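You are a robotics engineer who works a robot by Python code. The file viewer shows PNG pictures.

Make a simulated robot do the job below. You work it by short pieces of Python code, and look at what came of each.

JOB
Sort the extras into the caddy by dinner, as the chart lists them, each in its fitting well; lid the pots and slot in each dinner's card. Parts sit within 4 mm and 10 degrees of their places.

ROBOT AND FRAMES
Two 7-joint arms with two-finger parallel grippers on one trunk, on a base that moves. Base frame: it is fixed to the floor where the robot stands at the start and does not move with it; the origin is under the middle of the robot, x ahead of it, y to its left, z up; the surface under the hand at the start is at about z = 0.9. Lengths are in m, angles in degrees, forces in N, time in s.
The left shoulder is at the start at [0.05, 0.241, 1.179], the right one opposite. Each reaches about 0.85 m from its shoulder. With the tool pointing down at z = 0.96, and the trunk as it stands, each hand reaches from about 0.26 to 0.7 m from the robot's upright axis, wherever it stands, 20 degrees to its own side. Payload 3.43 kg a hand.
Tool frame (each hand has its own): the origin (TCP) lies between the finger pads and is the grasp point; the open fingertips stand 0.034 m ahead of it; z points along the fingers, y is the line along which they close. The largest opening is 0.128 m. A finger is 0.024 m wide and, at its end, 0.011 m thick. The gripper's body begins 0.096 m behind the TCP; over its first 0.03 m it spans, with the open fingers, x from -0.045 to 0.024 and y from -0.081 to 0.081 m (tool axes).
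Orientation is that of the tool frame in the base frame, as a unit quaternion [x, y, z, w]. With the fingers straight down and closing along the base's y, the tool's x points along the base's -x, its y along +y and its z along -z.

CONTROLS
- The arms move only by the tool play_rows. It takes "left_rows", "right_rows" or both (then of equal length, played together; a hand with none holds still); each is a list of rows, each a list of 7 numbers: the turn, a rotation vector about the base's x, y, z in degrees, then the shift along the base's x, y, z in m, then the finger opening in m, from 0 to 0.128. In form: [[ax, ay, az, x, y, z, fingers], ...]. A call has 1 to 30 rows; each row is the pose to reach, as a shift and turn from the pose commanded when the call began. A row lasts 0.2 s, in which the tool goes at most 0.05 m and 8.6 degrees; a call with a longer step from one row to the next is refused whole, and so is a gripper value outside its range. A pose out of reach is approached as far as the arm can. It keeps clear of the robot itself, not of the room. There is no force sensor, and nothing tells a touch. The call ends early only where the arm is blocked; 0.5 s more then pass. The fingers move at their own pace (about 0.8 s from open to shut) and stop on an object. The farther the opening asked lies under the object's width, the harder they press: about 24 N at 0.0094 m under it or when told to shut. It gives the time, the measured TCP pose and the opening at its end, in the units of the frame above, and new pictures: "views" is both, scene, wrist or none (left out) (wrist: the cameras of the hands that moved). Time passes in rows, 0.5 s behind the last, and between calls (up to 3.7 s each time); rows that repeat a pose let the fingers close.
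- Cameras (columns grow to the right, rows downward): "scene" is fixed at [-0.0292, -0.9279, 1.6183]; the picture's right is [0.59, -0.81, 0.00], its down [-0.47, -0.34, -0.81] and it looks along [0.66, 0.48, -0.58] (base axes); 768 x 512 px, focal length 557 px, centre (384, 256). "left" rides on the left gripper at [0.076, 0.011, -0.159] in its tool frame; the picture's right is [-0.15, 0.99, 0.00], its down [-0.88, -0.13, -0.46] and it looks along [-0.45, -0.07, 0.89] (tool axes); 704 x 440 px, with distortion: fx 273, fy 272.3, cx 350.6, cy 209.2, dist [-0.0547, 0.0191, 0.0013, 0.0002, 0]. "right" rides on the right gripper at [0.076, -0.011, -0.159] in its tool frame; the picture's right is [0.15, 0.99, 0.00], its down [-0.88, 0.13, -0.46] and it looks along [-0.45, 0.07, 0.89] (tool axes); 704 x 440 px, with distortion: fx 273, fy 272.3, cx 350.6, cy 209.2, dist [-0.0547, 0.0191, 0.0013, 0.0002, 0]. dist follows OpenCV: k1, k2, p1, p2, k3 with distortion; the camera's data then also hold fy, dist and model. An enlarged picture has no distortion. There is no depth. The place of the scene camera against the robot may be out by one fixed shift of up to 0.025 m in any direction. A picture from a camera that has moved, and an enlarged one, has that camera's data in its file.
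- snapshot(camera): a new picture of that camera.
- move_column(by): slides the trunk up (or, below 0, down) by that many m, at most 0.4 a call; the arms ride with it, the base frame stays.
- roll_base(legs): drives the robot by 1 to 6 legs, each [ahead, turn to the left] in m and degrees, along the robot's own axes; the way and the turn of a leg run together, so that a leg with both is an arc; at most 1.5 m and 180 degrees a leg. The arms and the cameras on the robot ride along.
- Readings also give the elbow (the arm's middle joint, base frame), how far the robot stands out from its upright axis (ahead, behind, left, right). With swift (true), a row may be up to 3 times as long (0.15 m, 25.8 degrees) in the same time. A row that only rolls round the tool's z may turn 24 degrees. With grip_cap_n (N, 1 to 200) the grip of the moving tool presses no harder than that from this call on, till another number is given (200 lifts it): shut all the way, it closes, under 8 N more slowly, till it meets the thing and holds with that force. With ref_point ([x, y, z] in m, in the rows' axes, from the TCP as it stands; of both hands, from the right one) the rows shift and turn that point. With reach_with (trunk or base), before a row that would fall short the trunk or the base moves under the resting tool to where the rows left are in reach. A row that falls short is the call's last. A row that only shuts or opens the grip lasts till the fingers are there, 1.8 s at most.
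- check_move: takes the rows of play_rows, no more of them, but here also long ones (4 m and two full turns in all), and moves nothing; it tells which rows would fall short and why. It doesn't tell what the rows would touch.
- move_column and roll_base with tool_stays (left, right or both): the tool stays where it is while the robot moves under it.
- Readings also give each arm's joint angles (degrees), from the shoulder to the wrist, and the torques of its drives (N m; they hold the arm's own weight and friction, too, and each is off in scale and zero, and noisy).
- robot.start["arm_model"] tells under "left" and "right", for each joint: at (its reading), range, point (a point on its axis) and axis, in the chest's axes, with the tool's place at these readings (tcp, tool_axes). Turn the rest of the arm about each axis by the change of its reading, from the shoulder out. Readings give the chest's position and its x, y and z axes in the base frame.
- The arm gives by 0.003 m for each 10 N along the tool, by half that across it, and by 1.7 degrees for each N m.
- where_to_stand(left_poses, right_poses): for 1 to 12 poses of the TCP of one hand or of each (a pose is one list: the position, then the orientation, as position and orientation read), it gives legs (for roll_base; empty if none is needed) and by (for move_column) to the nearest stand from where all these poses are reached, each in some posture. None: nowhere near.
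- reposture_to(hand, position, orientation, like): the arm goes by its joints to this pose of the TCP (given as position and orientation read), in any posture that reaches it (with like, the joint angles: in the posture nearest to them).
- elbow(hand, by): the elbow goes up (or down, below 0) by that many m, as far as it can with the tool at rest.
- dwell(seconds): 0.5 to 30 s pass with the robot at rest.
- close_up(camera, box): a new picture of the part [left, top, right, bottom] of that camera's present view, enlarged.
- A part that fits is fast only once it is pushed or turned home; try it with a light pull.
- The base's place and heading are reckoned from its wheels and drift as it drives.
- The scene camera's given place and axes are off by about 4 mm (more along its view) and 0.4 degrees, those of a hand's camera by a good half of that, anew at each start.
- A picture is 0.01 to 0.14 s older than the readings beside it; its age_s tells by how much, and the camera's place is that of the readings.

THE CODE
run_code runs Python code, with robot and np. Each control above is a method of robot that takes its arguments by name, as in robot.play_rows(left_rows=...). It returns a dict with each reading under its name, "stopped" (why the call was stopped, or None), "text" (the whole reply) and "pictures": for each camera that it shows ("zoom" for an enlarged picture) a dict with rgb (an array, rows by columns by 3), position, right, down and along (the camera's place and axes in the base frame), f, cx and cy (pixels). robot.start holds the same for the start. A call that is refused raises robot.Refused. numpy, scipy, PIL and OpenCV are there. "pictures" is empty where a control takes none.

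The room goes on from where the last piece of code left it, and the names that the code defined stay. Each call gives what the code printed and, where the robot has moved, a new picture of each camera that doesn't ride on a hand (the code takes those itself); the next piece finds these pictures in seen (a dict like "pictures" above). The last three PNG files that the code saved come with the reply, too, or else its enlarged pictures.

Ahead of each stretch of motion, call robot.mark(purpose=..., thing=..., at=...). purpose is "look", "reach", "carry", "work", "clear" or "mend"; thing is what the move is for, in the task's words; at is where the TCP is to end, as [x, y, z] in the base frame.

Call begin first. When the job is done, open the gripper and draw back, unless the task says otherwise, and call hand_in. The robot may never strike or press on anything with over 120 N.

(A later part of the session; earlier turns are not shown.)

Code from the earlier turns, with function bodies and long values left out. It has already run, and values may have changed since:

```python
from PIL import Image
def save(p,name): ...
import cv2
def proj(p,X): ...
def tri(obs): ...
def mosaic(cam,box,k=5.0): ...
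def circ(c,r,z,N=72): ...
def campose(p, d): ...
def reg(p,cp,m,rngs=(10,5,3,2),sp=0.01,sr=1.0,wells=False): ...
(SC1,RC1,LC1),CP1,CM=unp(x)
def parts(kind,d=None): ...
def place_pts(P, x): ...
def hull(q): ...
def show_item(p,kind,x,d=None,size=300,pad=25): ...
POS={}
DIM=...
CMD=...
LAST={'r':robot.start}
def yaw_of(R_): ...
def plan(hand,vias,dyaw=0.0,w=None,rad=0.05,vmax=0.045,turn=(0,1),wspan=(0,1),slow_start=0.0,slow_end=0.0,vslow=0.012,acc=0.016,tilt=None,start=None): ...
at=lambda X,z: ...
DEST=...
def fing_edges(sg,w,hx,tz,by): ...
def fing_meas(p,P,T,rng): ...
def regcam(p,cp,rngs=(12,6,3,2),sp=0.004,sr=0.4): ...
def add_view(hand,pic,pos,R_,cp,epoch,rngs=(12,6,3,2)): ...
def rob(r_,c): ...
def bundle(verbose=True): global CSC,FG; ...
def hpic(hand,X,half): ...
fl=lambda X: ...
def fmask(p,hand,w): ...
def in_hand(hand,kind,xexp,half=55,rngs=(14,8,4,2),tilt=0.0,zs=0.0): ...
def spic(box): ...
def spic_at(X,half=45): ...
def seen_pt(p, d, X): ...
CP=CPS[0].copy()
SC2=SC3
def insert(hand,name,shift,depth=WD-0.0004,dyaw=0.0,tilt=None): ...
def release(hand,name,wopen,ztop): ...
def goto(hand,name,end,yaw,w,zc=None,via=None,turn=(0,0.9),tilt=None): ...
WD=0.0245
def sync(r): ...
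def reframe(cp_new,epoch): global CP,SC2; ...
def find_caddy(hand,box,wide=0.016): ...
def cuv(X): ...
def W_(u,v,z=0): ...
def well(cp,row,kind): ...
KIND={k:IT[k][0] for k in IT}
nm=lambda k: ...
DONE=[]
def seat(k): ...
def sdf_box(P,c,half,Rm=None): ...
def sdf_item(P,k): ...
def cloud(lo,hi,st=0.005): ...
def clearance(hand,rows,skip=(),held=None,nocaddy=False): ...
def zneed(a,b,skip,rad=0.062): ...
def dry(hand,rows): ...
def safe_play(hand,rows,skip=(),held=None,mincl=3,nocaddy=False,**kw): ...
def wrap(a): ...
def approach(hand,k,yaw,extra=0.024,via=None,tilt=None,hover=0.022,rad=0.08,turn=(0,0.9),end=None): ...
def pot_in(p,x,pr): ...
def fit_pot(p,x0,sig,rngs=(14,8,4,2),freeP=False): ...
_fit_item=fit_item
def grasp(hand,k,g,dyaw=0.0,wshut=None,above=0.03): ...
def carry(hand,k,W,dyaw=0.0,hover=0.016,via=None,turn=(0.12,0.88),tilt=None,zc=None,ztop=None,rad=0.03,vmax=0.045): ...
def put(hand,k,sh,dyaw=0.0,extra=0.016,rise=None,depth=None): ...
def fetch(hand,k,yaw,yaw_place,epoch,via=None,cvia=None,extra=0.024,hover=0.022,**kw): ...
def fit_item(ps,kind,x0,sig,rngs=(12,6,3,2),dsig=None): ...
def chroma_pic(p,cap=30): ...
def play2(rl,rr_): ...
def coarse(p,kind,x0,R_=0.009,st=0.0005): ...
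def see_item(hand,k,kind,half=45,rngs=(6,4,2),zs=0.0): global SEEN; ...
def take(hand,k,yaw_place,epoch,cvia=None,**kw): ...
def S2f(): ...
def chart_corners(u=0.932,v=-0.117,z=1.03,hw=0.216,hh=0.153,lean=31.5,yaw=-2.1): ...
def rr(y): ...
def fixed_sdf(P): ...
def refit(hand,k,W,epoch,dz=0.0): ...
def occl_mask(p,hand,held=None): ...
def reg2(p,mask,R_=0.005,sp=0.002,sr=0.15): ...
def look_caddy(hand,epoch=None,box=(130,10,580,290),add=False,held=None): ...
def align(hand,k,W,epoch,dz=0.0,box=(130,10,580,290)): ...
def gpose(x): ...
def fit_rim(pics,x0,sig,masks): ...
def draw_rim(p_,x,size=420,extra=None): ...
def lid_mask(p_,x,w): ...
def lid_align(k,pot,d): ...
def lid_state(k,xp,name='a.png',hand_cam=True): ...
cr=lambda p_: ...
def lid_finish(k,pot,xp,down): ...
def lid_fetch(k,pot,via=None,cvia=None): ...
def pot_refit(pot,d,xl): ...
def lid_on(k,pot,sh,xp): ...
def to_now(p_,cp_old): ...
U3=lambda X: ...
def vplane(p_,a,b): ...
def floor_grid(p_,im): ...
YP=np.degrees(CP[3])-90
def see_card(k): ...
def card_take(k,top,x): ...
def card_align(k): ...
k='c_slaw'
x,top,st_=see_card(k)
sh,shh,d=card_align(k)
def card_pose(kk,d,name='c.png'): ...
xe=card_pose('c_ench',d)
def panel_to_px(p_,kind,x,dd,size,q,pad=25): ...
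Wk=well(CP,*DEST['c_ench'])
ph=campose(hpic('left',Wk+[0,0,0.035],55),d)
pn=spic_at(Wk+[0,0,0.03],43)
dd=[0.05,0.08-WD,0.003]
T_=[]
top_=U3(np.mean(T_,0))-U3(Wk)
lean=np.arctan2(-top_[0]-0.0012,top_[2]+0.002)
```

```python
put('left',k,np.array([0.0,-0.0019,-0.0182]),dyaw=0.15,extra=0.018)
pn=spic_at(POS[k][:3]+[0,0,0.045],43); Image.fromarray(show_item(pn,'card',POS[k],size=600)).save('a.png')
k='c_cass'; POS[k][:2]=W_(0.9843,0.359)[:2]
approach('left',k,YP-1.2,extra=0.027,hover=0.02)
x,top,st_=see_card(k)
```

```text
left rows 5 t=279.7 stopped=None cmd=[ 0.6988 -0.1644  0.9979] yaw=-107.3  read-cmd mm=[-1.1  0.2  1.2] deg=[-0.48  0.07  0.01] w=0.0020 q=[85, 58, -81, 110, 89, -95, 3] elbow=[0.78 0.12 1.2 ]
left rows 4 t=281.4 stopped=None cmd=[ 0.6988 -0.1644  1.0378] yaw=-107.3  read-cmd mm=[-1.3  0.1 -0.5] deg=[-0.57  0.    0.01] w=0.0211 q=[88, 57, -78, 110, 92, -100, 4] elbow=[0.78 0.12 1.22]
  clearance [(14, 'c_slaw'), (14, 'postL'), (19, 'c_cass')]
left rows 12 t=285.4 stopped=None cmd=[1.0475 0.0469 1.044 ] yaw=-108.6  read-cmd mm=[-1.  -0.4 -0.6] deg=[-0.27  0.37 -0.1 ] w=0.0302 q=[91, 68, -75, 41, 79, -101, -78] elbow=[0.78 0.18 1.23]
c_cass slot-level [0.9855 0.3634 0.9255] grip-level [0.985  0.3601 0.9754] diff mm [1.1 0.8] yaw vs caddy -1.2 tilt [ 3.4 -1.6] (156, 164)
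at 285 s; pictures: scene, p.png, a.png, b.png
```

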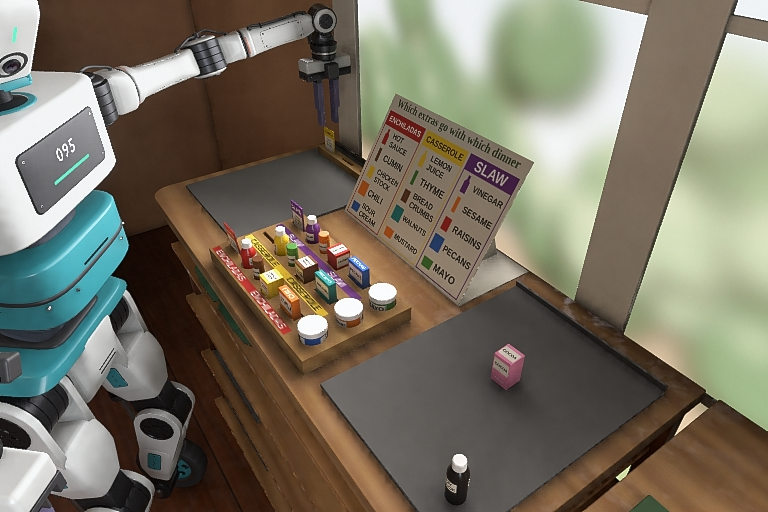

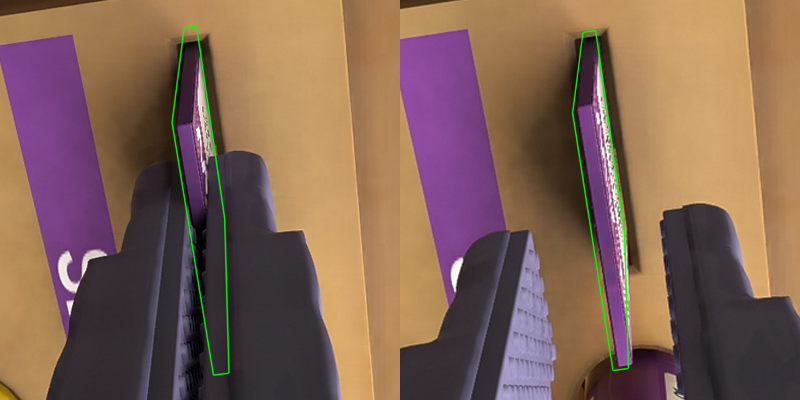

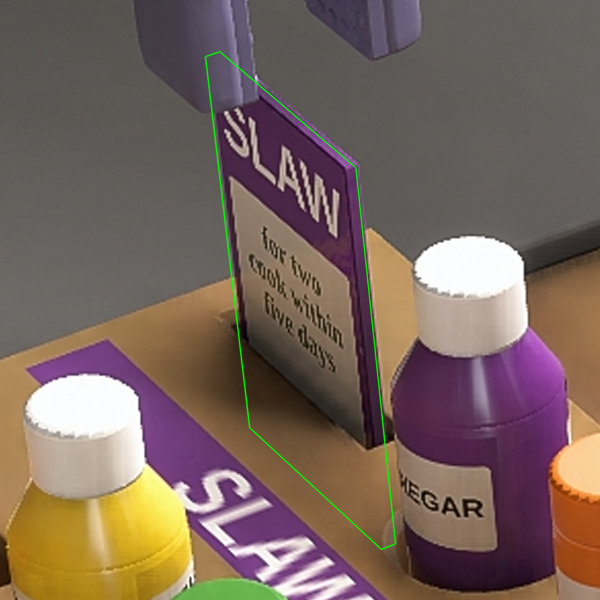

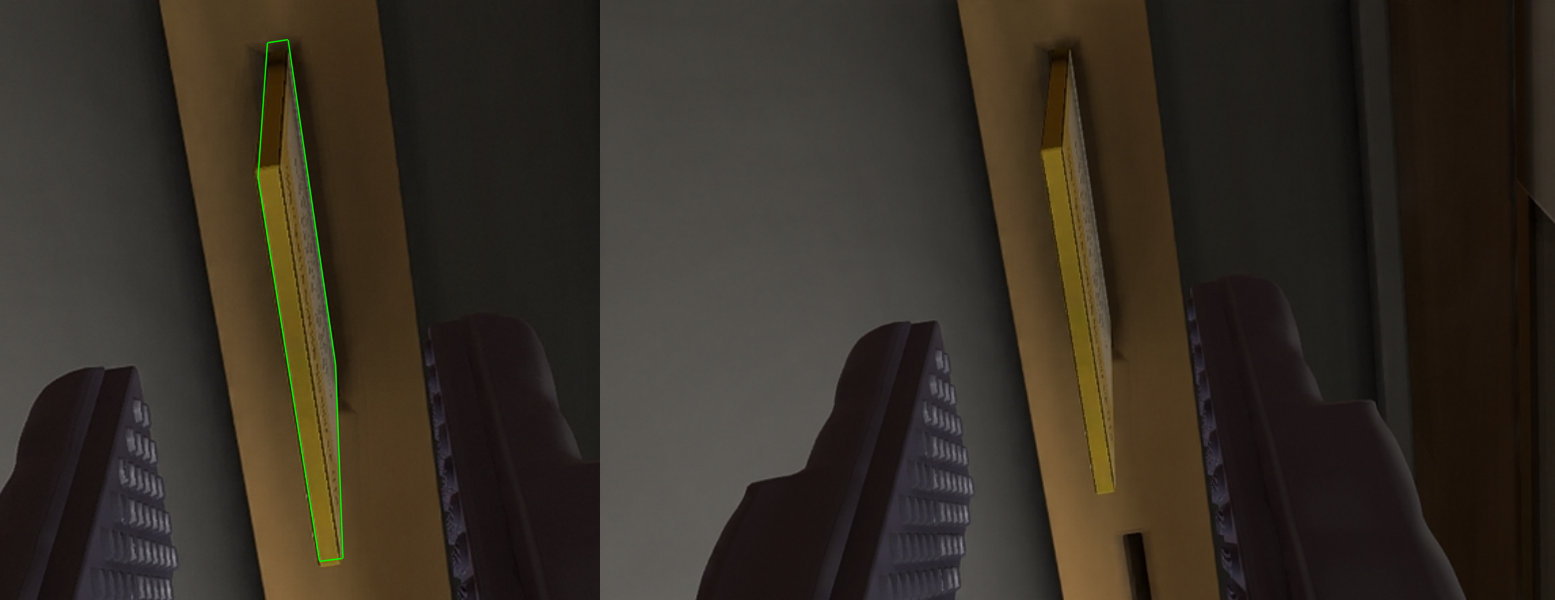

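```python
top=W_(0.985,0.3597); POS[k]=np.r_[top[:2],0.910,CP[3]+np.radians(88.8)]; c=CMD['left']
grasp('left',k,at(top,0.998),0.0,wshut=0.0)
W=well(CP,*DEST[k]); carry('left',k,W,wrap(YP-yaw_of(c['R'])),hover=0.018,zc=CP[2]+0.034,via=[W_(0.665,0.135)],turn=(0.3,0.8))
sh,shh,d=card_align(k)
```

```text
clearance [(14, 'postL'), (29, 'window'), (229, 'chart')] own [(13, 'c_cass')]
left rows 5 t=287.2 stopped=None cmd=[1.0484 0.0474 0.998 ] yaw=-108.6  read-cmd mm=[ 0.9  1.  -0.2] deg=[-0.27  0.37  0.06] w=0.0020 q=[84, 69, -76, 42, 82, -94, -78] elbow=[0.78 0.18 1.21]
  clearance [(14, 'postL'), (18, 'caddy'), (24, 'lemon')]
left rows 15 t=290.7 stopped=None cmd=[ 0.6281 -0.1403  1.0403] yaw=-107.4  read-cmd mm=[ 0.8 -0.4 -1.8] deg=[-0.2   0.28 -0.16] w=0.0020 q=[85, 56, -75, 123, 94, -100, 18] elbow=[0.78 0.12 1.22]
caddy view: cam corr mm [ 0.8  0.1 -1.1] deg [ 0.02  0.05 -0.05] [92.0, 92.0, 134.0, 134.0, 14.6]
hand only [ -0.9  -1.1 -16.8] (55, 61) both [ -1.   -1.2 -17.7] (121, 134) [0.0502 0.0797 0.003 ] yaw -0.0 tilt [-0.   0.1] dev [ 0.8  0.1 -1.1]
at 291 s; pictures: scene, a.png
```

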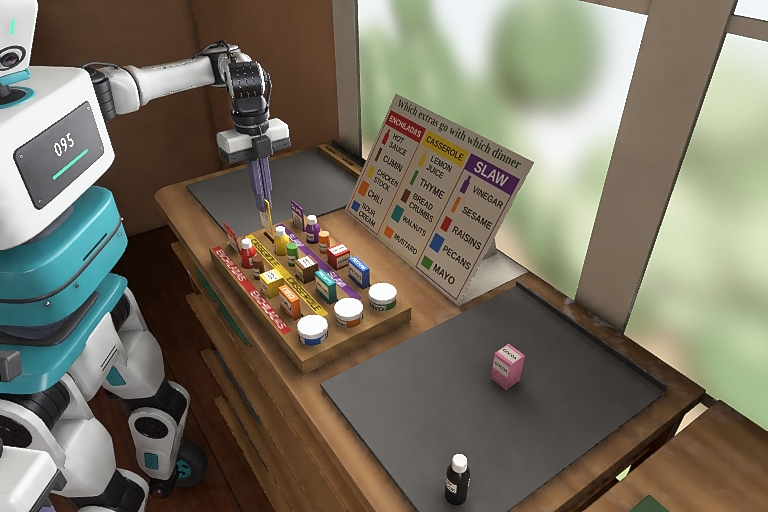

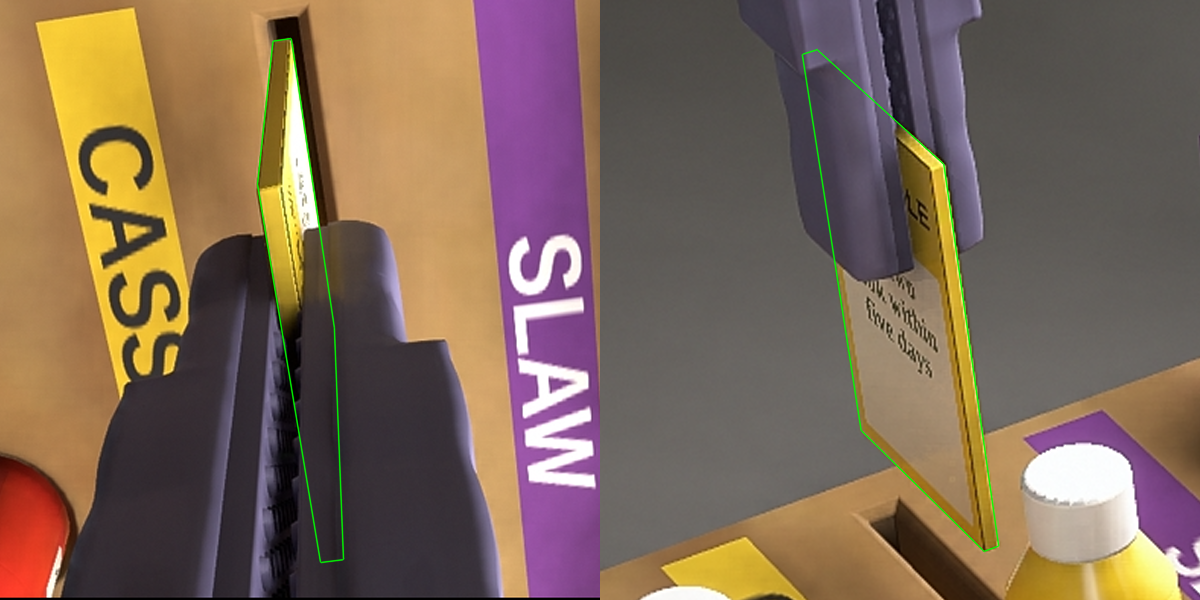

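```python
put('left',k,np.array([-0.0007,-0.0010,-0.0175]),extra=0.018)
pn=spic([205,185,335,272]); im=pn['rgb'].copy(); save(pn,'b.png')
Image.fromarray(np.hstack([show_item(spic_at(POS[j][:3]+[0,0,0.045],43),'card',POS[j],size=450) for j in('c_ench','c_cass','c_slaw')])).save('a.png')
```

```text
left rows 5 t=292.0 stopped=None cmd=[ 0.6274 -0.1413  0.9986] yaw=-107.4  read-cmd mm=[-0.1  2.1 -1.3] deg=[-0.3   0.21 -0.16] w=0.0020 q=[80, 56, -77, 124, 88, -96, 17] elbow=[0.78 0.12 1.2 ]
left rows 4 t=293.5 stopped=None cmd=[ 0.6274 -0.1413  1.0378] yaw=-107.4  read-cmd mm=[-1.2  0.8 -1.6] deg=[-0.3   0.21 -0.16] w=0.0213 q=[84, 56, -74, 123, 93, -101, 18] elbow=[0.78 0.11 1.21]
at 294 s; pictures: scene, p.png, b.png, a.png
```

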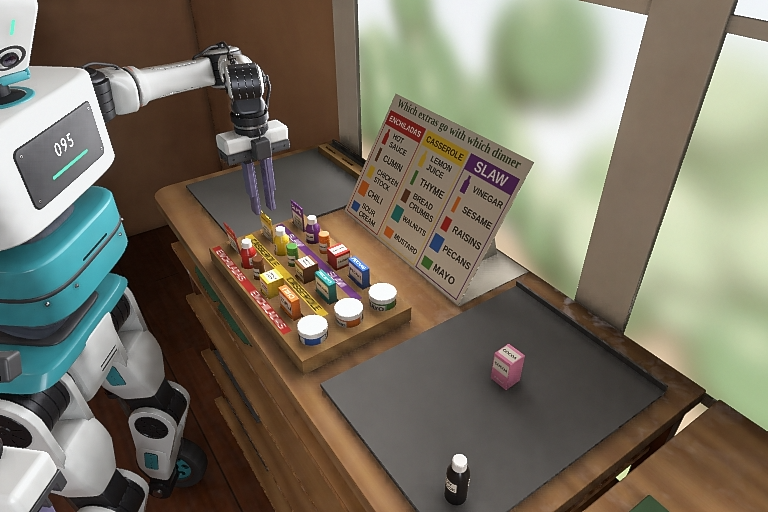

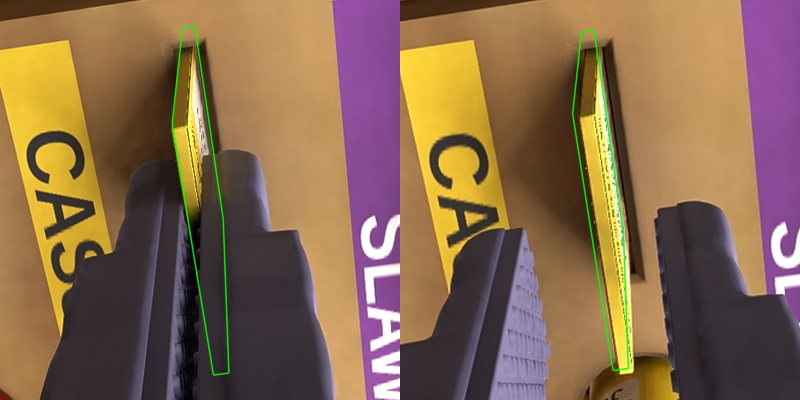

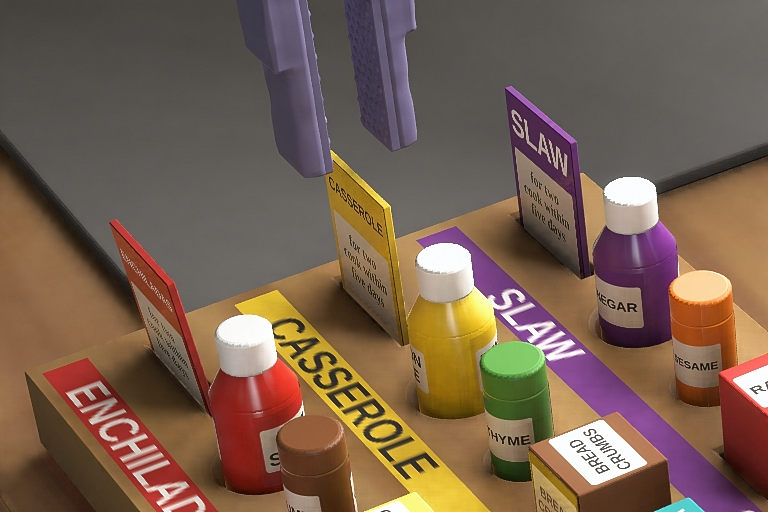

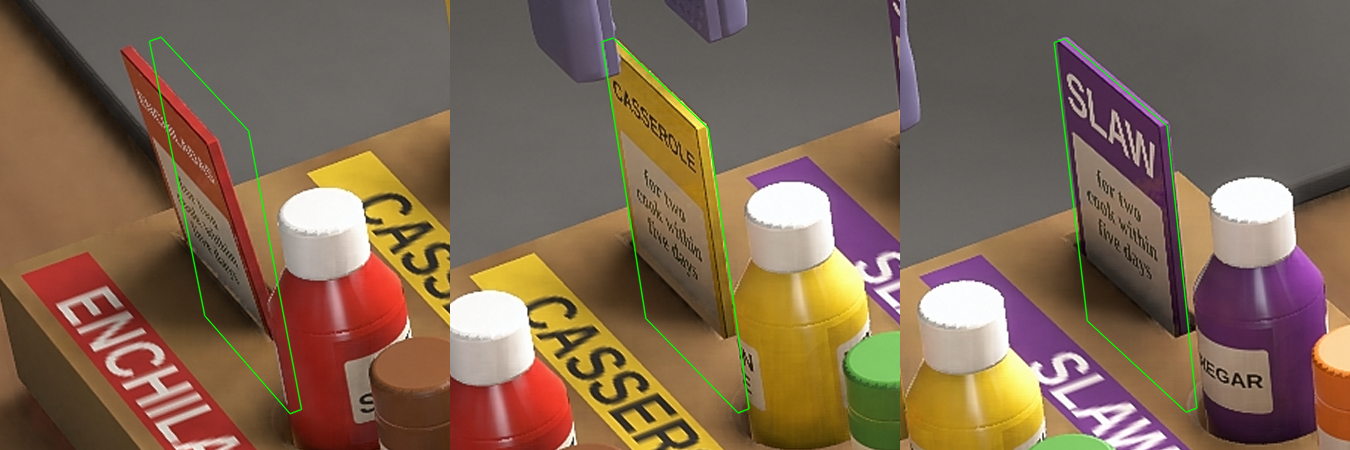

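```python
c=CMD['left']; end=W_(0.70,0.24,1.11); robot.mark(purpose='clear',thing='casserole card',at=fl(end))
safe_play('left',plan('left',[c['p']+(end-c['p'])*[0.2,0.2,0.7],end],0,w=0.12,rad=0.06,wspan=(0.25,0.95)))
FM=mosaic('scene',[200,190,420,380],5.0); FM['cx']-=0.5; FM['cy']-=0.5
for k_ in('position','right','down','along'): FM[k_]=SC2[k_]
d,a,b=reg(FM,CP,CM,(3,2,2),sp=0.001,sr=0.03,wells=False); print('caddy vs start, mm',(d[:3]*1000).round(1),a,b)
im=FM['rgb'].copy()
for k in DONE:
    kind=KIND[k]; x=POS[k].copy(); h=DIM[kind][1]
    if kind=='pot': continue
    if kind=='lid': x[:2]=well(CP,*DEST[k])[:2]
    if kind in('sq','flat','card'): P=place_pts(np.array([[i*DIM[kind][0]/2,j*DIM[kind][2]/2,h] for i,j in((1,1),(1,-1),(-1,-1),(-1,1))]),x)
    else: P=circ(x,(DIM[kind][2] if kind=='bottle' else DIM[kind][0])-0.001,x[2]+h)
    cv2.polylines(im,[np.round(proj(FM,P)*16).astype(np.int32)],True,(0,255,0),1,cv2.LINE_AA,4)
Image.fromarray(im).save('a.png'); Image.fromarray(FM['rgb']).save('b.png')
for k in ('cocoa','soy'):
    ps=spic_at(POS[k][:3]+[0,0,0.03],43); x,_,s1=_fit_item([ps],KIND[k],POS[k],[0.004,0.004,0,0.05 if k=='cocoa' else 0],(8,4,2)); print(k,'moved mm',((x-POS[k])[:2]*1000).round(1),s1)
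print(sorted(DONE),len(DONE))
```

```text
clearance [(16, 'c_cass'), (39, 'lemon'), (53, 'c_ench')]
left rows 8 t=295.6 stopped=None cmd=[0.7407 0.0185 1.11  ] yaw=-107.4  read-cmd mm=[0.7 1.6 0.2] deg=[-0.32  0.05  0.  ] w=0.1204 q=[88, 92, -62, 125, 105, -110, -13] elbow=[0.75 0.3  1.24]
caddy vs start, mm [-0.4  1.6  0.8] 357 375
cocoa moved mm [-0.8 -0.7] (184, 185)
soy moved mm [-0.8 -0.7] (131, 177)
['bread', 'c_cass', 'c_ench', 'c_slaw', 'chicken', 'chili', 'cumin', 'hot', 'lemon', 'lid1', 'lid2', 'lid3', 'mayo', 'mustard', 'pecans', 'raisins', 'sesame', 'sour', 'thyme', 'vinegar', 'walnuts'] 21
at 296 s; pictures: scene, a.png, b.png
```

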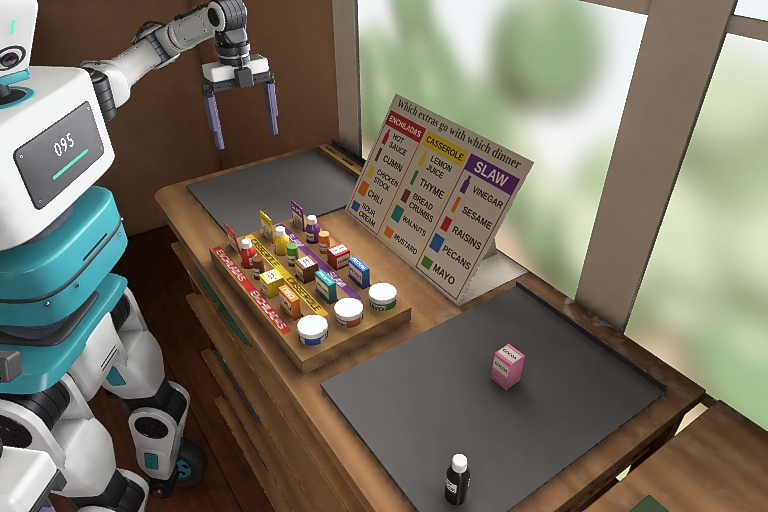

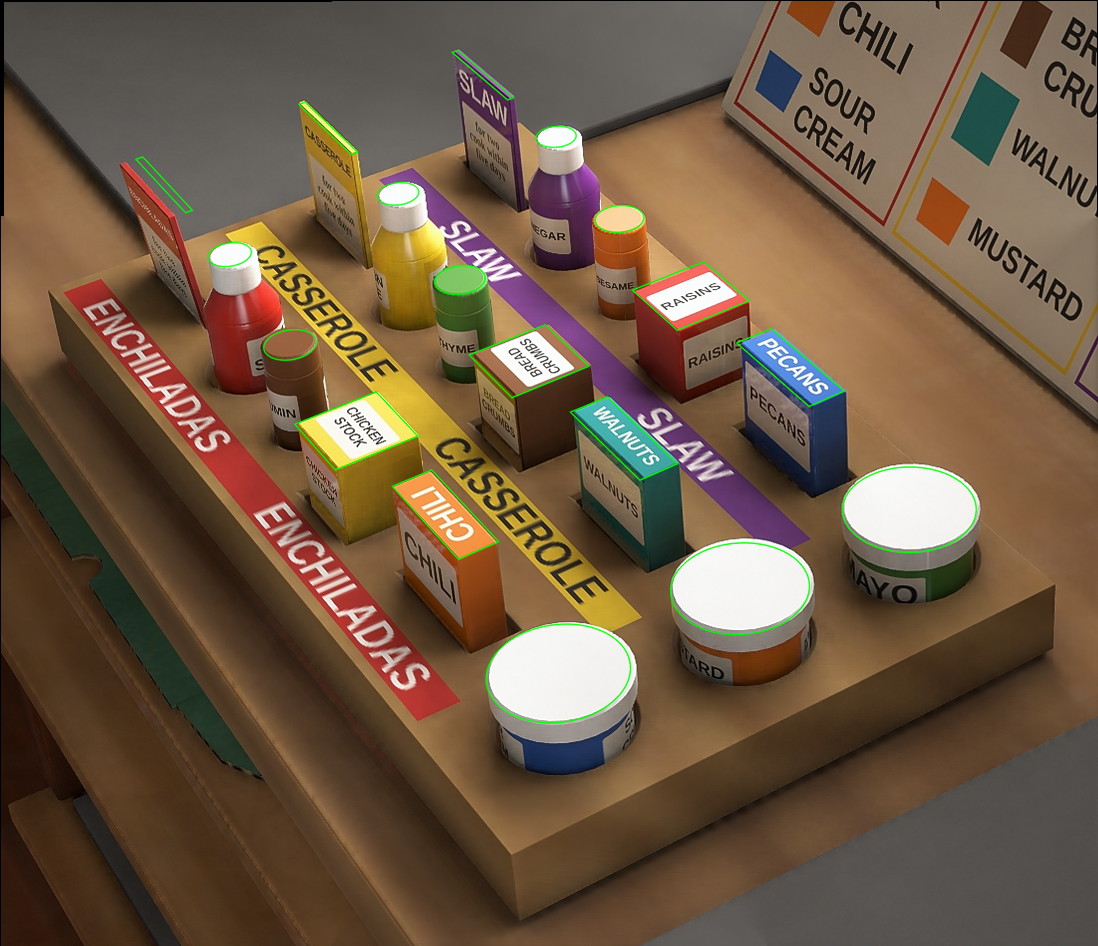

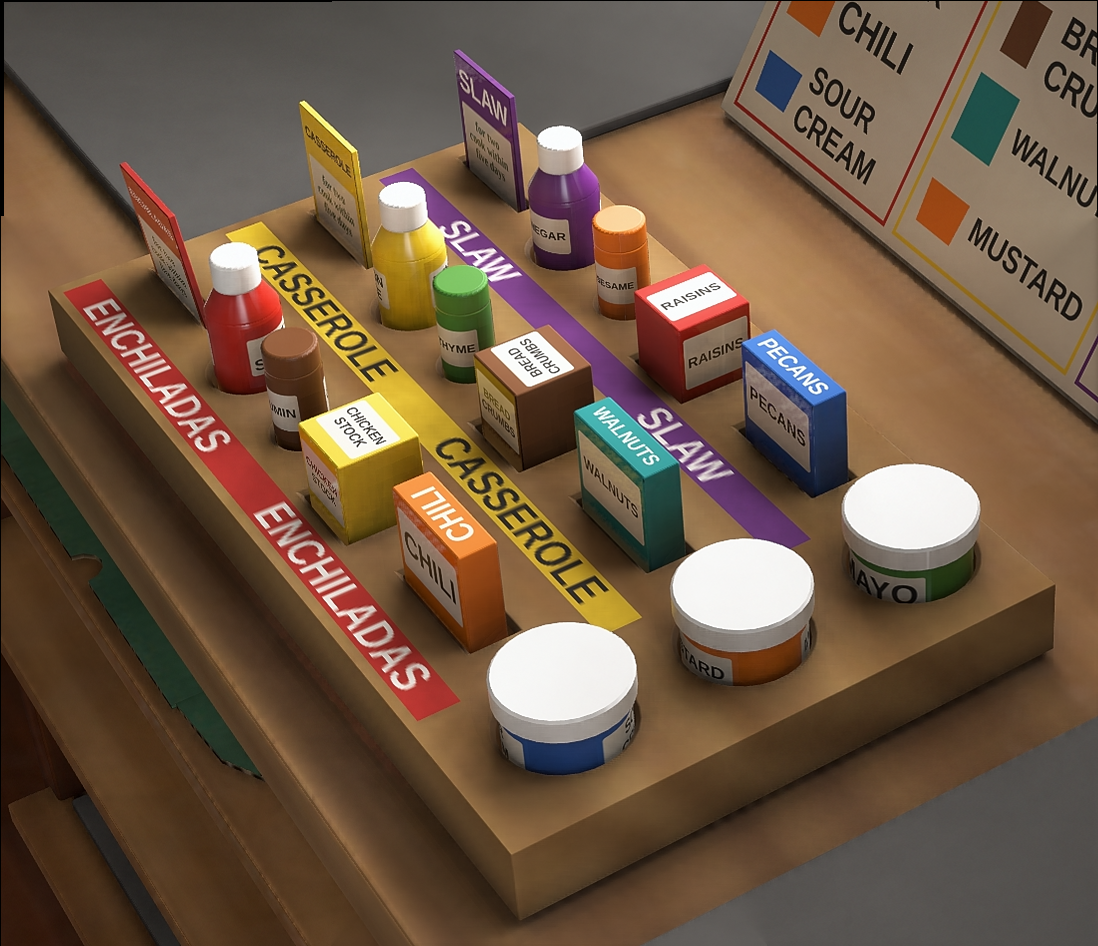

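Request:
hand_in()

```text
Handed in.
```

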